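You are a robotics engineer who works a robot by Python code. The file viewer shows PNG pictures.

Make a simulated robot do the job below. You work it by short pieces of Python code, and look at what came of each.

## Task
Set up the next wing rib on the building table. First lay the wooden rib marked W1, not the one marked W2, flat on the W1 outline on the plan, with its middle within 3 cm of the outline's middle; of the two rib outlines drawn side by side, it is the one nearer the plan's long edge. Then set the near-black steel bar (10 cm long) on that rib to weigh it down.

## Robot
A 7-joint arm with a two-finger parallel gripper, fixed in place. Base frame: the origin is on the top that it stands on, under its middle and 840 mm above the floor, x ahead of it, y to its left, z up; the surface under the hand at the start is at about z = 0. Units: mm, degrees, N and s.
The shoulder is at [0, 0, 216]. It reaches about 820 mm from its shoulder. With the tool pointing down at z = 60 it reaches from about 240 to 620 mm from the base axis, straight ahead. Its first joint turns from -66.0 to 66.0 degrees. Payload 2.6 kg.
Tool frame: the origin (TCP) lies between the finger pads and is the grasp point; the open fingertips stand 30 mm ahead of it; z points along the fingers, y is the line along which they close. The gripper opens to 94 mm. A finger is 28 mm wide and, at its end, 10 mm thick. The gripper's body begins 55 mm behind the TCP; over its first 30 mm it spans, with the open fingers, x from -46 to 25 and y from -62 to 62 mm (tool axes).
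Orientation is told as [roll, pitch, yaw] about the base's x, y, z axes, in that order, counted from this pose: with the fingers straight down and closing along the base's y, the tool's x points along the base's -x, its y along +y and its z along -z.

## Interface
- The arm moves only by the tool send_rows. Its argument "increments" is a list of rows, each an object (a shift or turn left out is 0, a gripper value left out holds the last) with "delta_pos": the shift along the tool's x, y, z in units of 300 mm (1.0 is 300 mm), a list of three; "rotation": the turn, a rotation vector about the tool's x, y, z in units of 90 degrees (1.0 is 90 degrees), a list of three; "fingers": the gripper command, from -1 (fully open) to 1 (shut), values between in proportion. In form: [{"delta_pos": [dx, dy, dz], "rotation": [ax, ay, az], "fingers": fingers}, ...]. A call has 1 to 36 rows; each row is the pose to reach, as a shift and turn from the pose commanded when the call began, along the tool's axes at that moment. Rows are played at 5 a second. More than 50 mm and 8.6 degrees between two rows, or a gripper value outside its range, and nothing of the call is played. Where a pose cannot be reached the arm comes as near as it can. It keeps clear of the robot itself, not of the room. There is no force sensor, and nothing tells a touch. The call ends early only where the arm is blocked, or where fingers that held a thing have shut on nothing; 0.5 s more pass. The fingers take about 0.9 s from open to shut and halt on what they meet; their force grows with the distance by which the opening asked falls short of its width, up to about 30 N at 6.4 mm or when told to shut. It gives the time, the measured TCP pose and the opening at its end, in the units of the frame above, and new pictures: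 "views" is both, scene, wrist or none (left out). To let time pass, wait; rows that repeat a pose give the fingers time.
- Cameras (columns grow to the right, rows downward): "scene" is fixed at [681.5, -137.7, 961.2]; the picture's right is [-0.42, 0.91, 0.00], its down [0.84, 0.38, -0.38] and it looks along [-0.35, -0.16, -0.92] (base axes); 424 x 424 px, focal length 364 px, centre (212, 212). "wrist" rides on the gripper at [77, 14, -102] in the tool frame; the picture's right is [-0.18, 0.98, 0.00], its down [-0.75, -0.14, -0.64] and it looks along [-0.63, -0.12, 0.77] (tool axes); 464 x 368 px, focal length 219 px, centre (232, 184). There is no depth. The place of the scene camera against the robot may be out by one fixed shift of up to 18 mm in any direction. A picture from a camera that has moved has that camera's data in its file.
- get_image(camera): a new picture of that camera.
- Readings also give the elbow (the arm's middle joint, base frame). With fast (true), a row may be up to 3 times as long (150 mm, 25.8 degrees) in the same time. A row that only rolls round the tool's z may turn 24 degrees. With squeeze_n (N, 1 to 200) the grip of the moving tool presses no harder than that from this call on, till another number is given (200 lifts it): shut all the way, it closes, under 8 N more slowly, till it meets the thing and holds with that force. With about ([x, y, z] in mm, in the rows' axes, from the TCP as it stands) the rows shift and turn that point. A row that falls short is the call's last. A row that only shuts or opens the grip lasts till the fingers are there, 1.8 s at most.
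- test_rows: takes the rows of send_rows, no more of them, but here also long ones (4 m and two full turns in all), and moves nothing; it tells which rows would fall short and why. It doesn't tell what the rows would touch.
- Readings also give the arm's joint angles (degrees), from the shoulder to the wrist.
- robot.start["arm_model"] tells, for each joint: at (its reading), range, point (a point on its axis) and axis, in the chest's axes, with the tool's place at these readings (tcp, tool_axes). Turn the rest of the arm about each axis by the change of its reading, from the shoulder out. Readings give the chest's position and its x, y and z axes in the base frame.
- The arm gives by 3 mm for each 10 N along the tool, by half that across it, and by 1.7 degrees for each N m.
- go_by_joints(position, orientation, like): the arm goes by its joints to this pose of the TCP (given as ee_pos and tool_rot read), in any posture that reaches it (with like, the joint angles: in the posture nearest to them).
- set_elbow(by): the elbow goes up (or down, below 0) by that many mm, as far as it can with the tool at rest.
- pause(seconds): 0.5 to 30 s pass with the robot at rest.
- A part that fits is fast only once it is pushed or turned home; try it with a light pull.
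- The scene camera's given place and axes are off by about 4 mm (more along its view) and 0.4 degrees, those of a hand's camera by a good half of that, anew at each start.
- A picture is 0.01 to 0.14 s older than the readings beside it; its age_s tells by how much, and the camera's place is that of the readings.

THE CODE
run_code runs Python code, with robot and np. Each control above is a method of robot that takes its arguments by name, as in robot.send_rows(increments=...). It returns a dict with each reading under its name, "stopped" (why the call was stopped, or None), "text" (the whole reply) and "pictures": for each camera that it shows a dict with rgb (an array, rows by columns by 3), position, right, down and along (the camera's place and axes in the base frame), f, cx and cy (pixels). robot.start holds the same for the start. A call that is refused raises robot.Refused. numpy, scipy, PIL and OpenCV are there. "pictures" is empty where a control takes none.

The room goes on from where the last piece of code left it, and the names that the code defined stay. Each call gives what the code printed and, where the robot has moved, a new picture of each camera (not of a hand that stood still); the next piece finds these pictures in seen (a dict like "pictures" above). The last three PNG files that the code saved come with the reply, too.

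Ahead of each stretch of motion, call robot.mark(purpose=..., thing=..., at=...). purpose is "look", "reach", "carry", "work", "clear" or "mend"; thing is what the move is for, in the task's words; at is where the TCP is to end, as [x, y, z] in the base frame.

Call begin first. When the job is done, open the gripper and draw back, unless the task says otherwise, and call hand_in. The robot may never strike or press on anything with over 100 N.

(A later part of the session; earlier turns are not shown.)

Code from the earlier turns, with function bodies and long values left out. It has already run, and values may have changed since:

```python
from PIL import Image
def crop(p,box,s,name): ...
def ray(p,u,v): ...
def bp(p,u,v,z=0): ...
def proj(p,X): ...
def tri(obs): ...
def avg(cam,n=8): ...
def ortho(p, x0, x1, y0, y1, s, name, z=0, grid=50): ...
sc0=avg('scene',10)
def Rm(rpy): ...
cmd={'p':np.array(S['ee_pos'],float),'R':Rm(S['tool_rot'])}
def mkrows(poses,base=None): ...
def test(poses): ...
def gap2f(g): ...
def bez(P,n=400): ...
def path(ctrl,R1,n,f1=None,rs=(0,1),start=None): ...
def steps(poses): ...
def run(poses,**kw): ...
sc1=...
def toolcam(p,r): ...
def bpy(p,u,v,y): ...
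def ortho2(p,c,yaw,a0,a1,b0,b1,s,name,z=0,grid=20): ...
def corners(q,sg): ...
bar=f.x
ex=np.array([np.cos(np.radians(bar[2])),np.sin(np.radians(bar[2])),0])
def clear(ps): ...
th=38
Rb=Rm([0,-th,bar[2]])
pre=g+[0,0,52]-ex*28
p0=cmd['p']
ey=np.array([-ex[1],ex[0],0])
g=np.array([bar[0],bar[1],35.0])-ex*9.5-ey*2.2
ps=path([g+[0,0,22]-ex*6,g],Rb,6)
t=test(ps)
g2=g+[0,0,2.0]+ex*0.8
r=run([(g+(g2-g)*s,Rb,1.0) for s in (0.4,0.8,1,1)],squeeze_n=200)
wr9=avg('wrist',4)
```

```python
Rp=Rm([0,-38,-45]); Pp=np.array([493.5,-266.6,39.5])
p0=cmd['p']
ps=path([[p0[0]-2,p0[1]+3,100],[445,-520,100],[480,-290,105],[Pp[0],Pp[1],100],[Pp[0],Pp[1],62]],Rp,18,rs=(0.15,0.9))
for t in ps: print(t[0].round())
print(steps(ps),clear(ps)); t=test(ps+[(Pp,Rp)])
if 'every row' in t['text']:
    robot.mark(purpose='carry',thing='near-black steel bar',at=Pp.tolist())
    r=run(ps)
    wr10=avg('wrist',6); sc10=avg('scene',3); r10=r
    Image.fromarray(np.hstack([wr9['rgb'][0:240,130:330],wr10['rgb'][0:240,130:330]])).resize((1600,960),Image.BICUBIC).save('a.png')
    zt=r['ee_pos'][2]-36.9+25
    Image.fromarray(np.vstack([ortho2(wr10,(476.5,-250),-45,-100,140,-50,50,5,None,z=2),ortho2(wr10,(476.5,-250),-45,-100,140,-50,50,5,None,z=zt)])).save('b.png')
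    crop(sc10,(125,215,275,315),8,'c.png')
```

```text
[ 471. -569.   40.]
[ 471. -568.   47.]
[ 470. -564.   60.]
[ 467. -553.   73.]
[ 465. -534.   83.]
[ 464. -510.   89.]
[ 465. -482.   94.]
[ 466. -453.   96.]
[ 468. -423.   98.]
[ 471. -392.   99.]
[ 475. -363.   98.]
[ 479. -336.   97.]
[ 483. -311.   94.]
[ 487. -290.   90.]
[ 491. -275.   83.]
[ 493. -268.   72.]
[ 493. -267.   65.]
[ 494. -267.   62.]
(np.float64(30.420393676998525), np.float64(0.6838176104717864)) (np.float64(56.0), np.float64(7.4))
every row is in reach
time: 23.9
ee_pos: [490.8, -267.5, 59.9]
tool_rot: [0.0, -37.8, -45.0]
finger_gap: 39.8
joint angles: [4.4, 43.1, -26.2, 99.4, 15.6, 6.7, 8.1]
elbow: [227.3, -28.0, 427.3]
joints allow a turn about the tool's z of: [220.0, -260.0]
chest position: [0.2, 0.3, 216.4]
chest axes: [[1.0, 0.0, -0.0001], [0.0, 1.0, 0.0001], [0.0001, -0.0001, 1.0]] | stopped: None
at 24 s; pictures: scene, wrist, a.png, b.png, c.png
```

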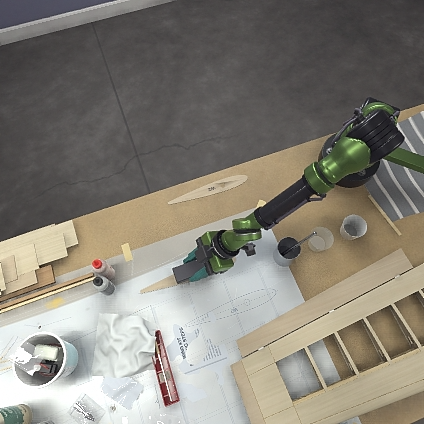

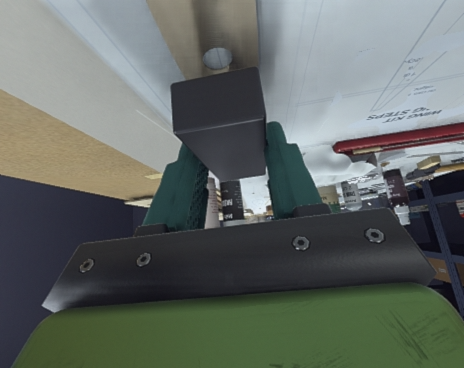

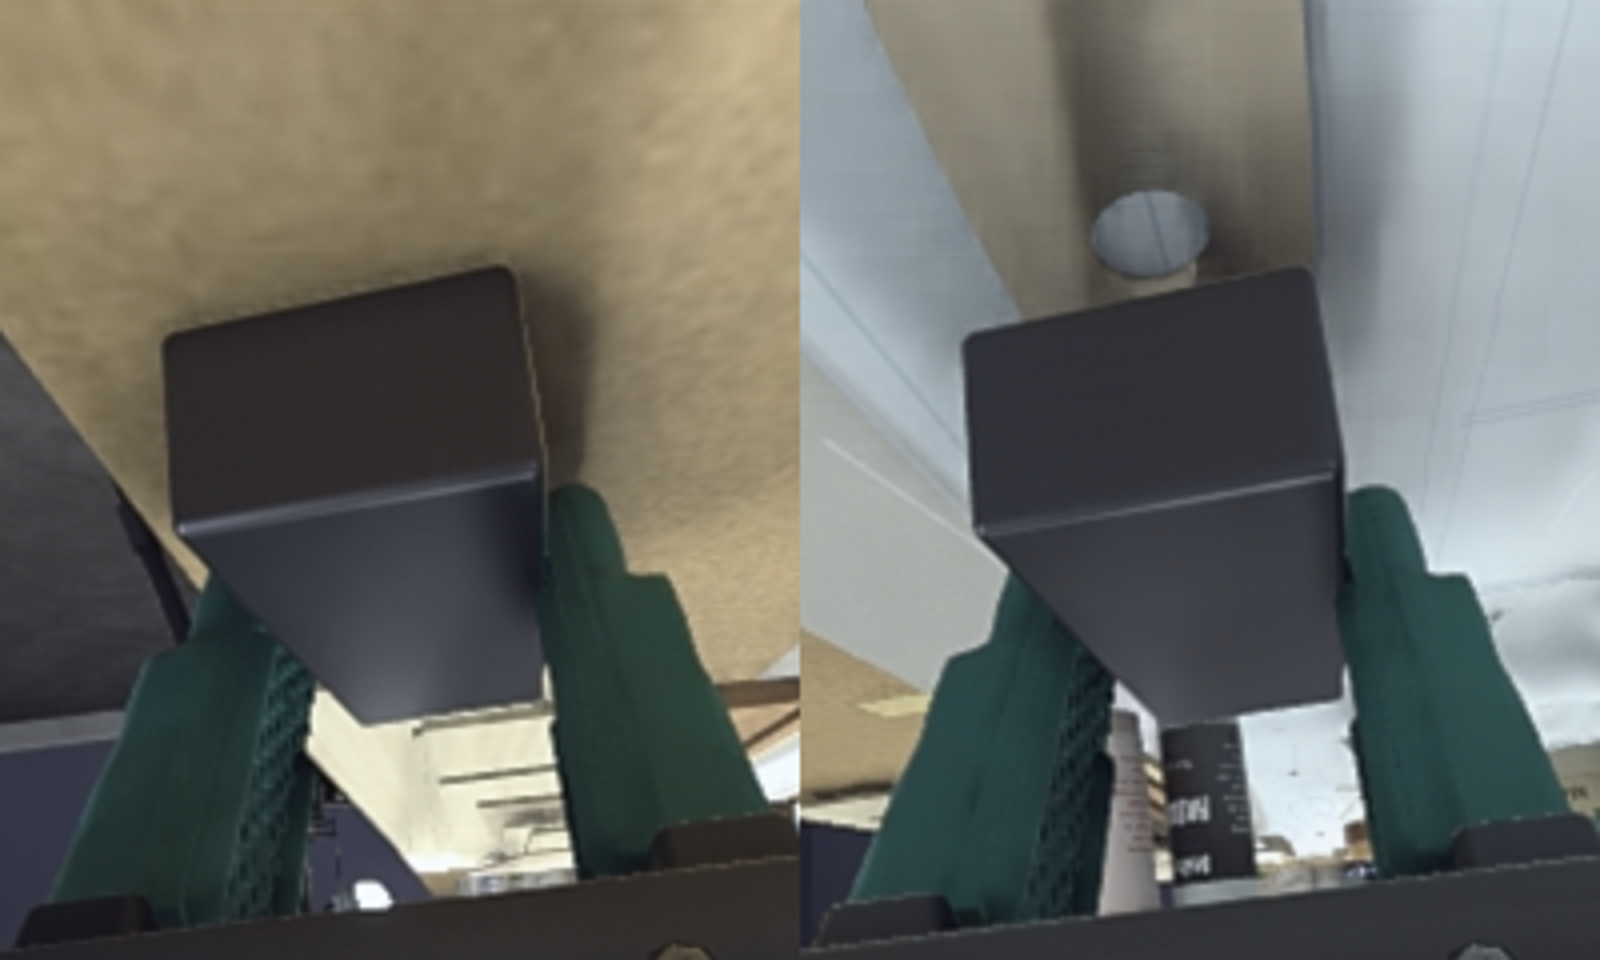

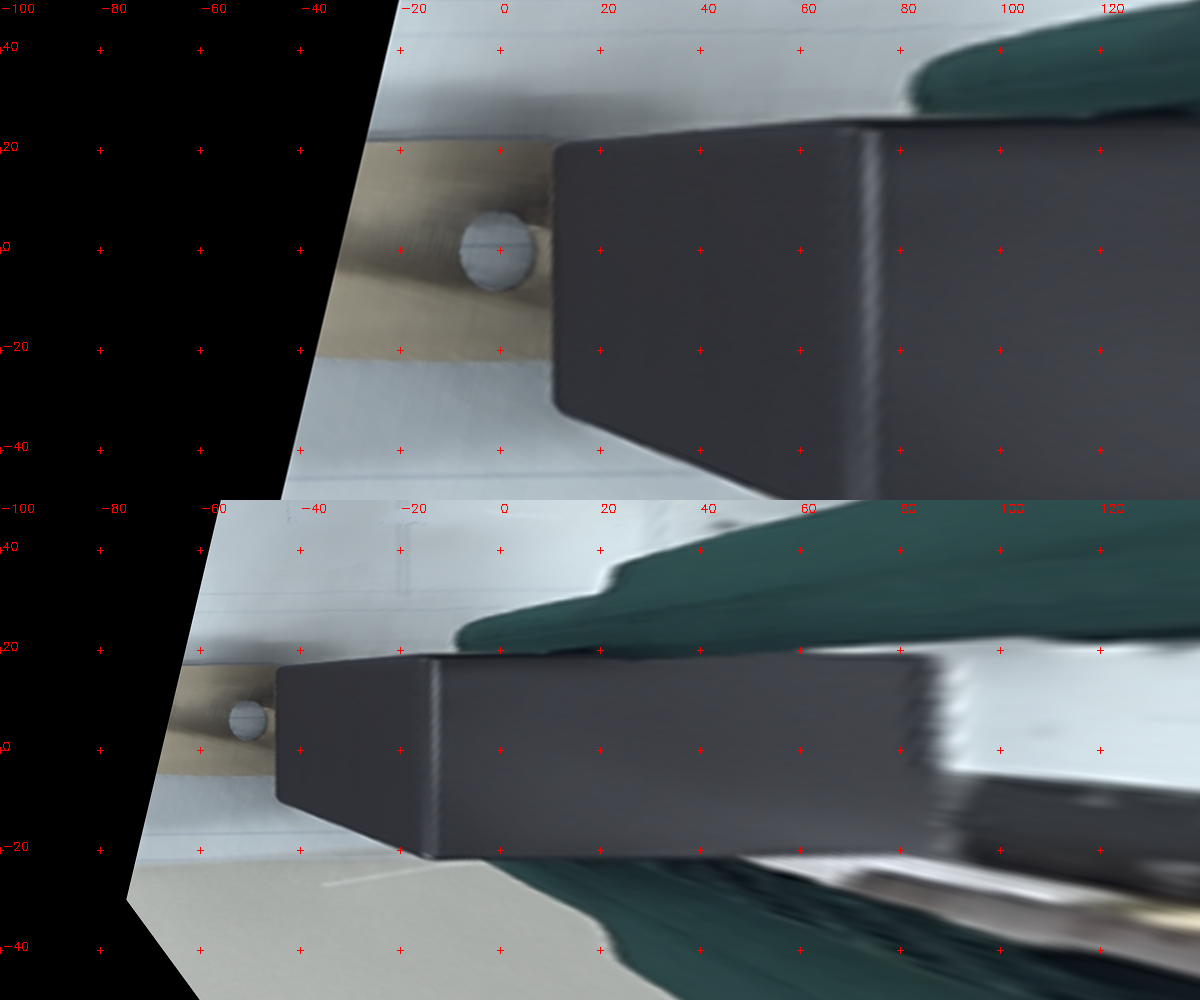

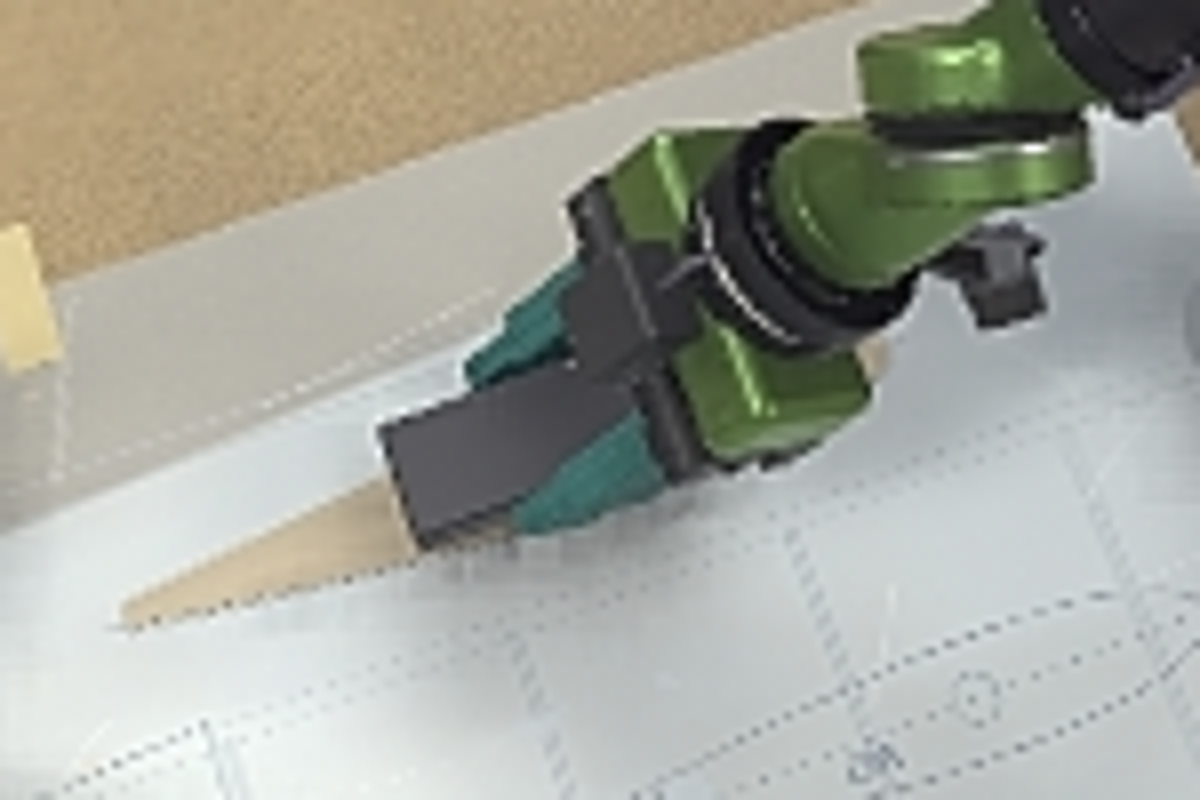

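```python
Pp=np.array([494.2,-265.9,38.8])
ps=path([Pp],Rp,6)
robot.mark(purpose='carry',thing='near-black steel bar',at=Pp.tolist())
r=run(ps)
wr11=avg('wrist',6); sc11=avg('scene',3); r11=r
Image.fromarray(np.hstack([wr10['rgb'][0:240,130:330],wr11['rgb'][0:240,130:330]])).resize((1600,960),Image.BICUBIC).save('a.png')
ortho2(wr11,(476.5,-250),-45,-70,50,-50,50,8,'b.png',z=2)
```

```text
time: 25.3
ee_pos: [493.0, -266.5, 39.5]
tool_rot: [-0.1, -38.1, -45.1]
finger_gap: 39.8
joint angles: [5.0, 45.9, -24.9, 99.2, 16.9, 3.5, 9.3]
elbow: [236.9, -32.7, 414.0]
joints allow a turn about the tool's z of: [220.0, -260.0]
chest position: [0.2, 0.3, 216.4]
chest axes: [[1.0, 0.0, -0.0001], [0.0, 1.0, 0.0], [0.0001, 0.0, 1.0]] | stopped: None
at 25 s; pictures: scene, wrist, a.png, b.png
```

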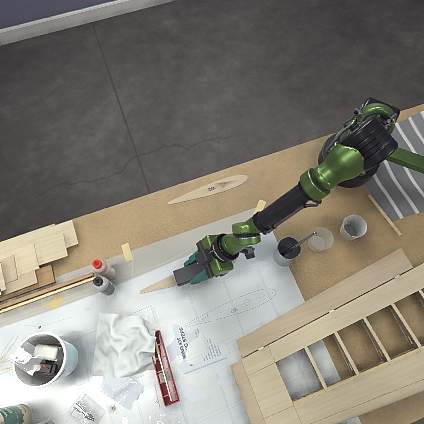

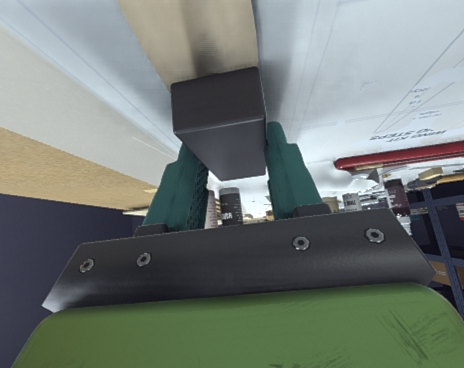

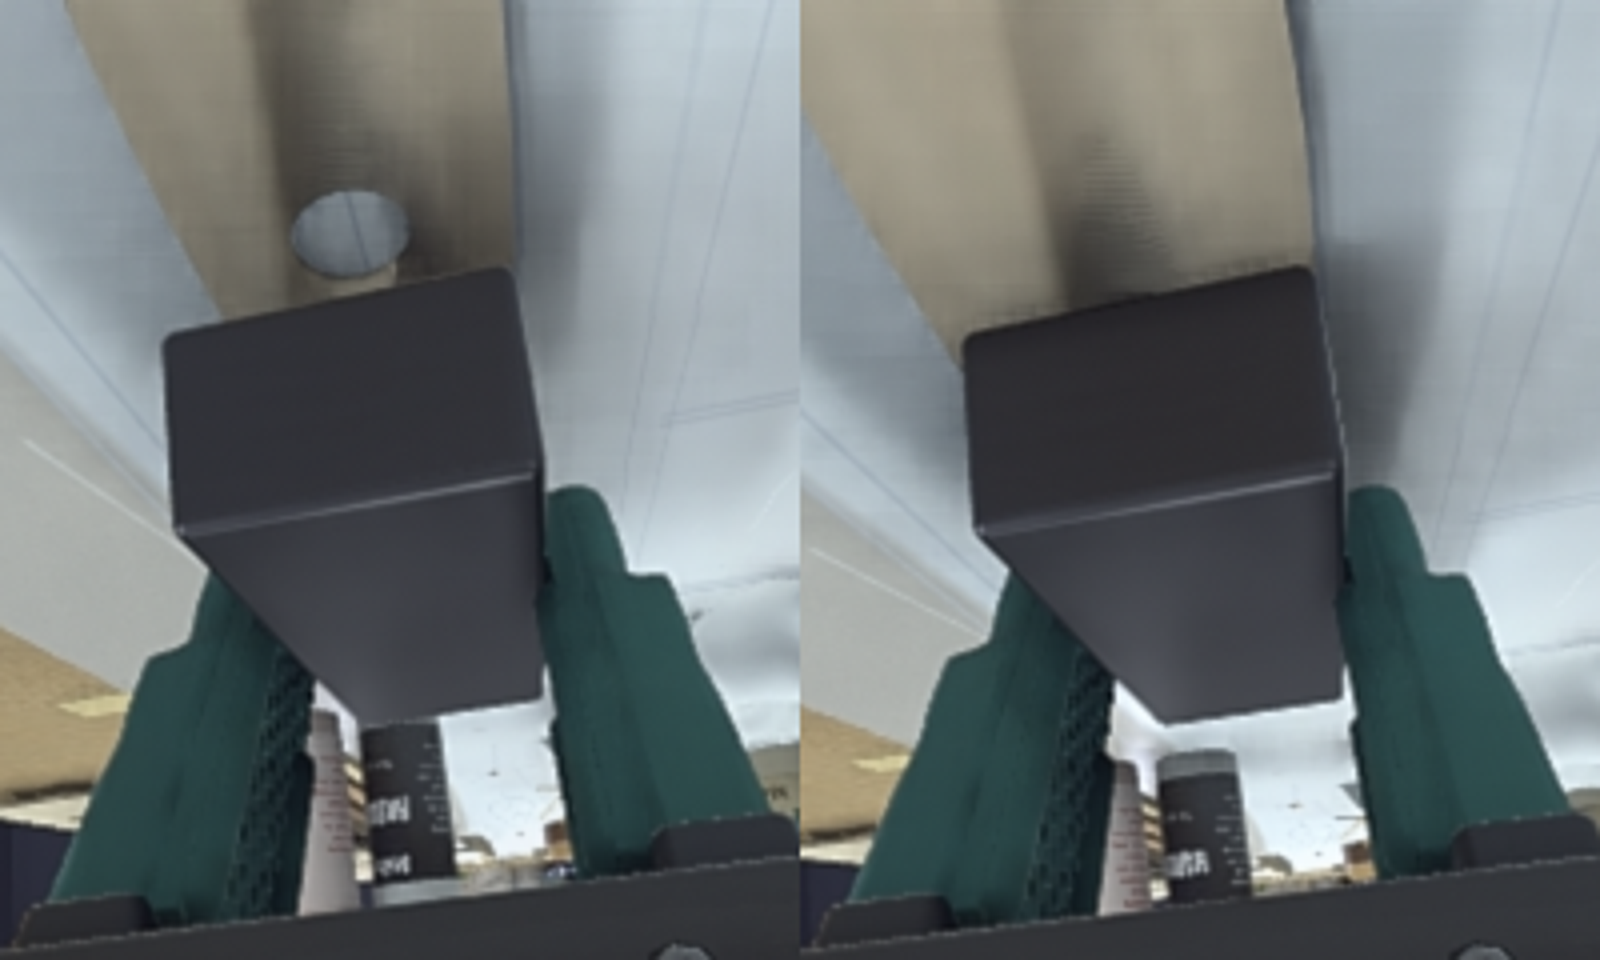

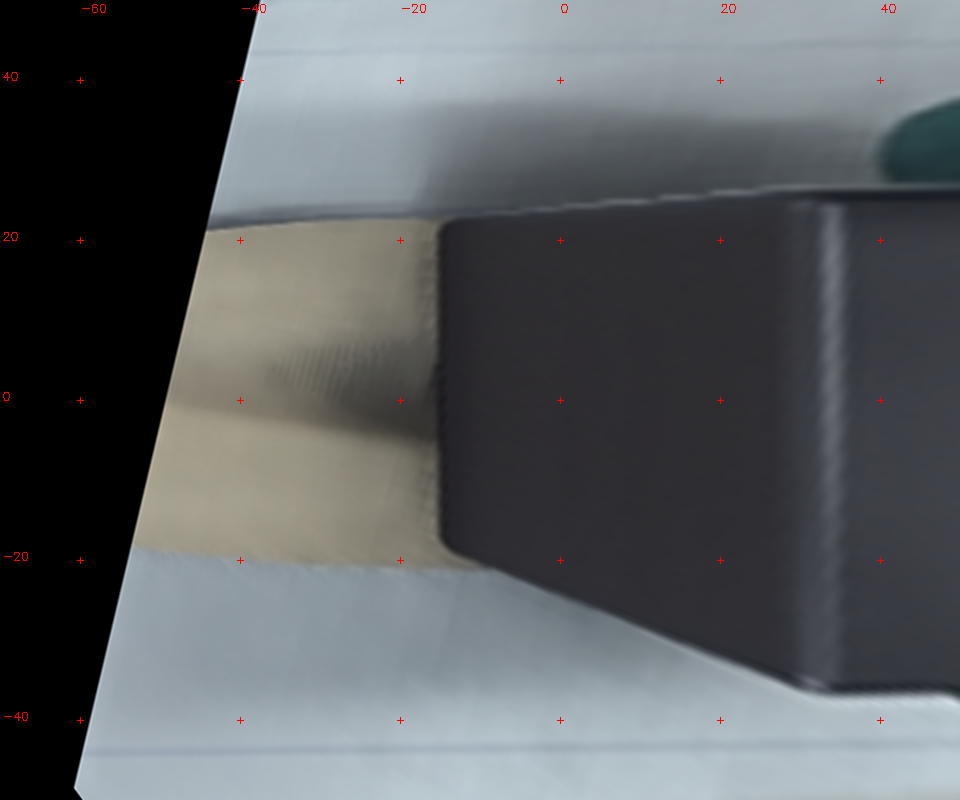

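```python
E=np.array([415.,-235.,190.])
ps=path([Pp+[-12,12,70],E],Rp,9)
t=test(ps); print(steps(ps))
robot.mark(purpose='clear',thing='near-black steel bar',at=E.tolist())
r=run([(cmd['p'],cmd['R'],-1.0)]+ps)
wr12=avg('wrist',6); sc12=avg('scene',6)
Image.fromarray(np.vstack([ortho2(sc0,(476.5,-250),-45,-110,210,-50,50,4,None,z=0),ortho2(sc12,(476.5,-250),-45,-110,210,-50,50,4,None,z=2),ortho2(sc12,(476.5,-250),-45,-110,210,-50,50,4,None,z=27.5)])).save('a.png')
d=np.abs(sc12['rgb'].astype(int)-sc1['rgb']).max(-1)
Image.fromarray(np.hstack([np.clip(d*4,0,255).astype(np.uint8)[...,None].repeat(3,-1),sc12['rgb']])).resize((1696,848),Image.BICUBIC).save('b.png')
crop(wr12,(0,0,464,300),3,'c.png')
```

```text
every row is in reach
(np.float64(30.436225699162954), np.float64(1.435956387430024e-14))
time: 28.6
ee_pos: [414.2, -235.5, 188.5]
tool_rot: [0.0, -38.3, -45.0]
finger_gap: 93.9
joint angles: [-18.5, 18.6, -49.7, 114.5, 1.7, 19.4, 9.4]
elbow: [116.4, 18.8, 503.6]
joints allow a turn about the tool's z of: [230.0, -220.0]
chest position: [0.2, 0.3, 216.4]
chest axes: [[1.0, 0.0, 0.0], [0.0, 1.0, 0.0], [0.0, 0.0, 1.0]] | stopped: None
at 29 s; pictures: scene, wrist, a.png, b.png, c.png
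```

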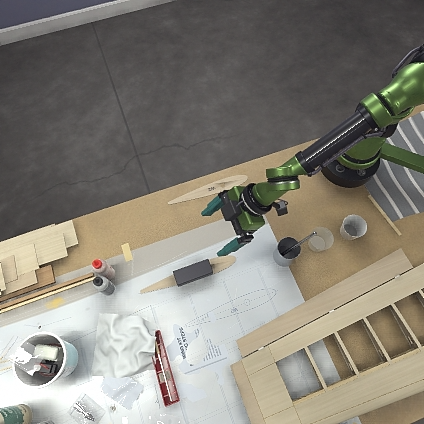

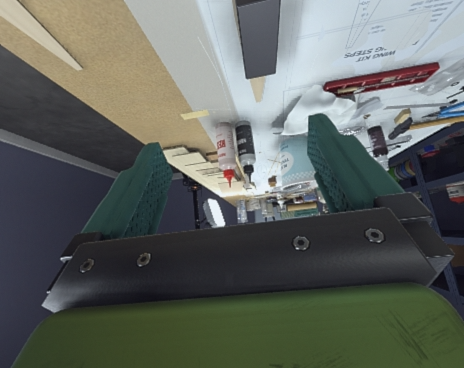

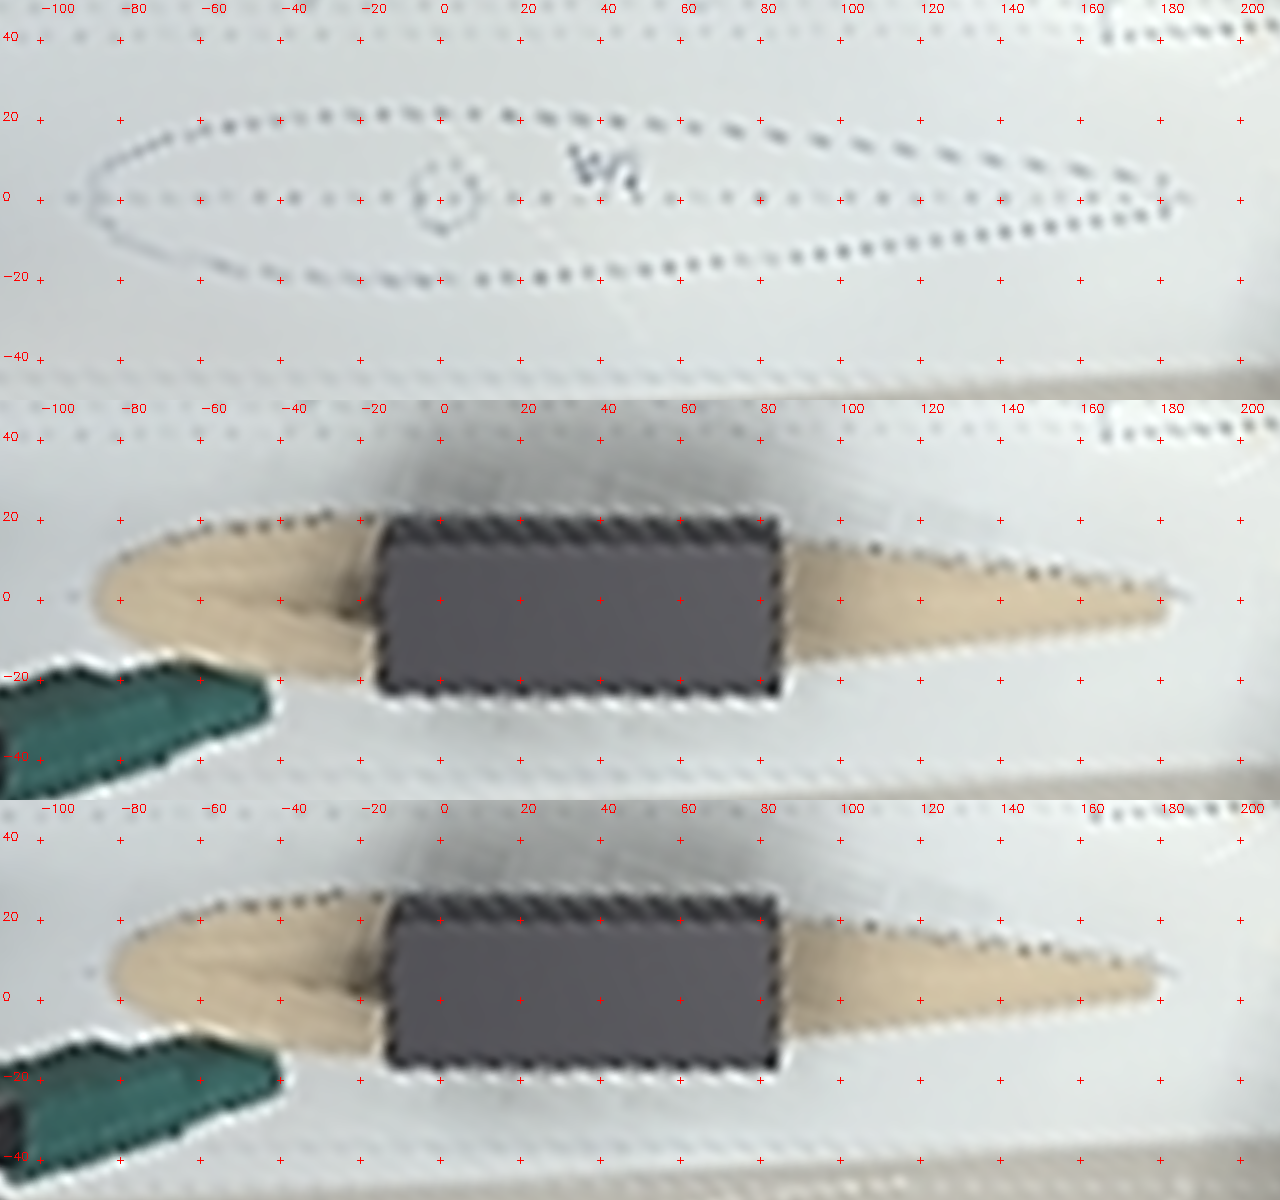

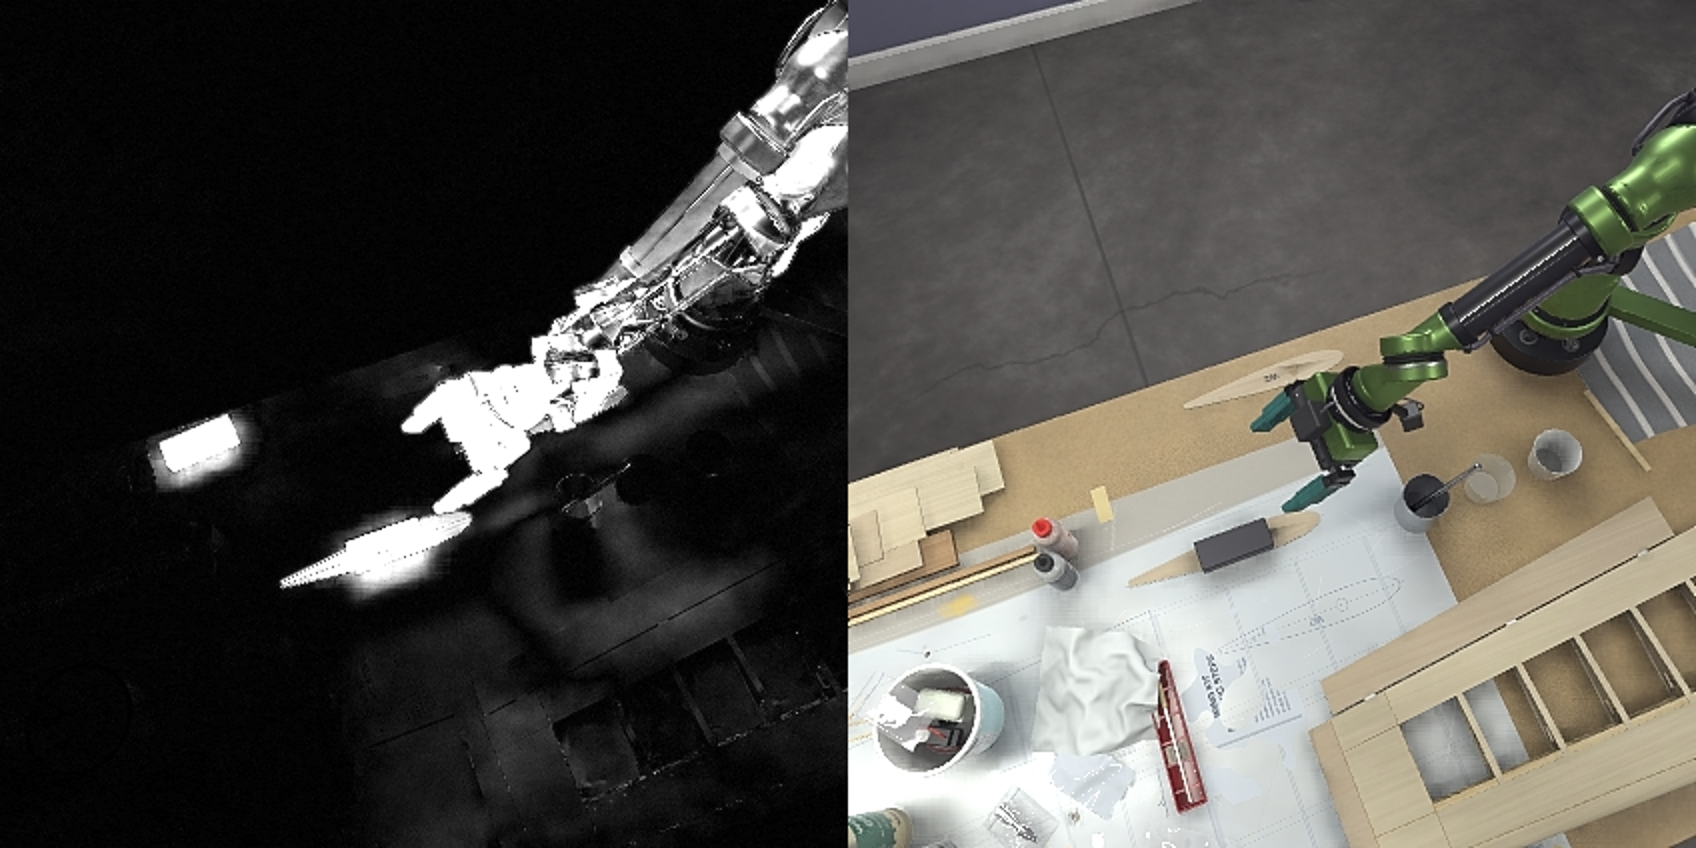

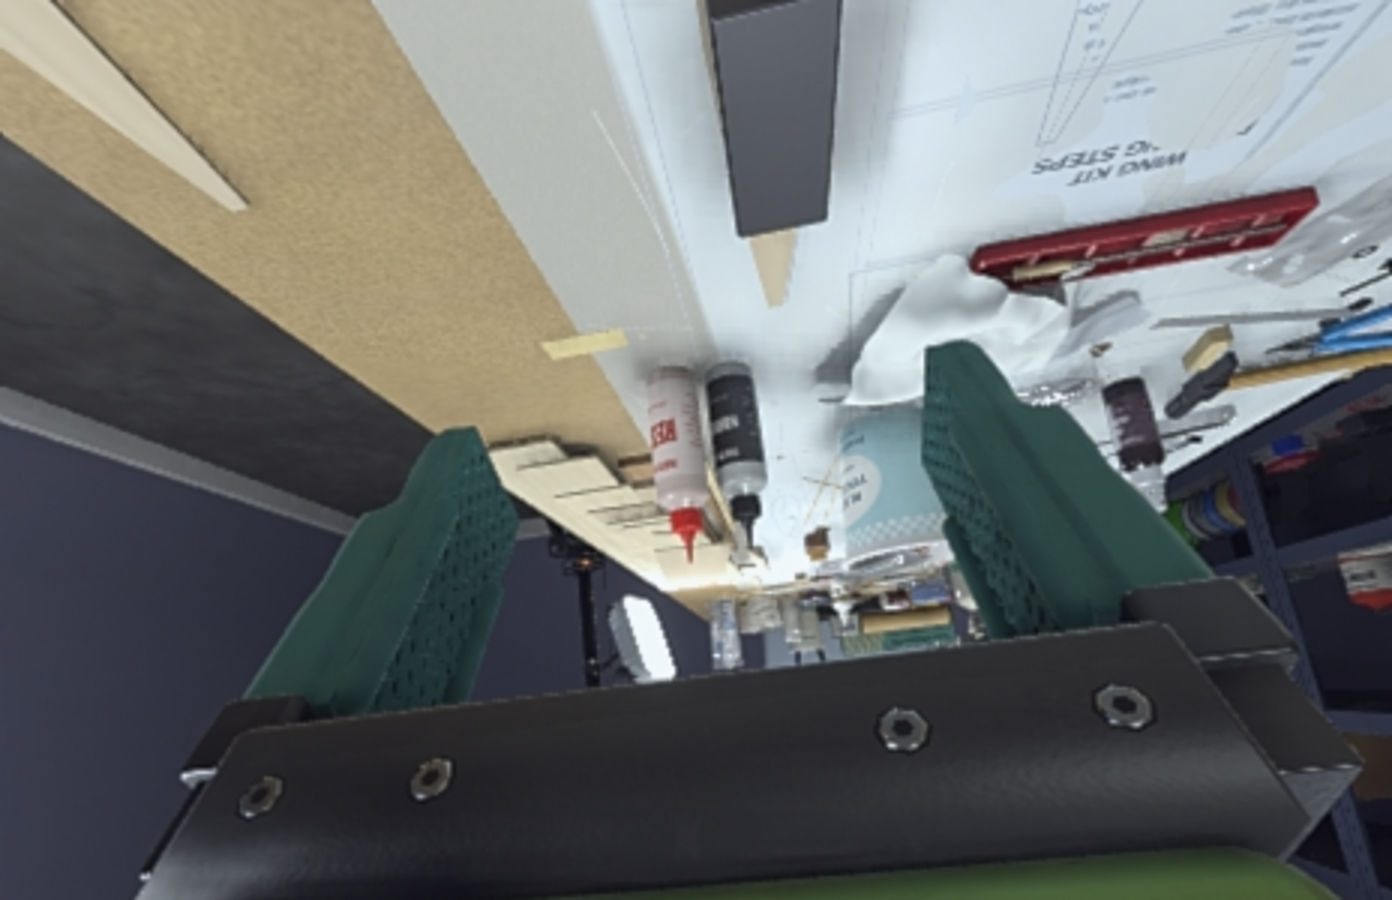

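Request:
hand_in()

```text
Handed in.
```

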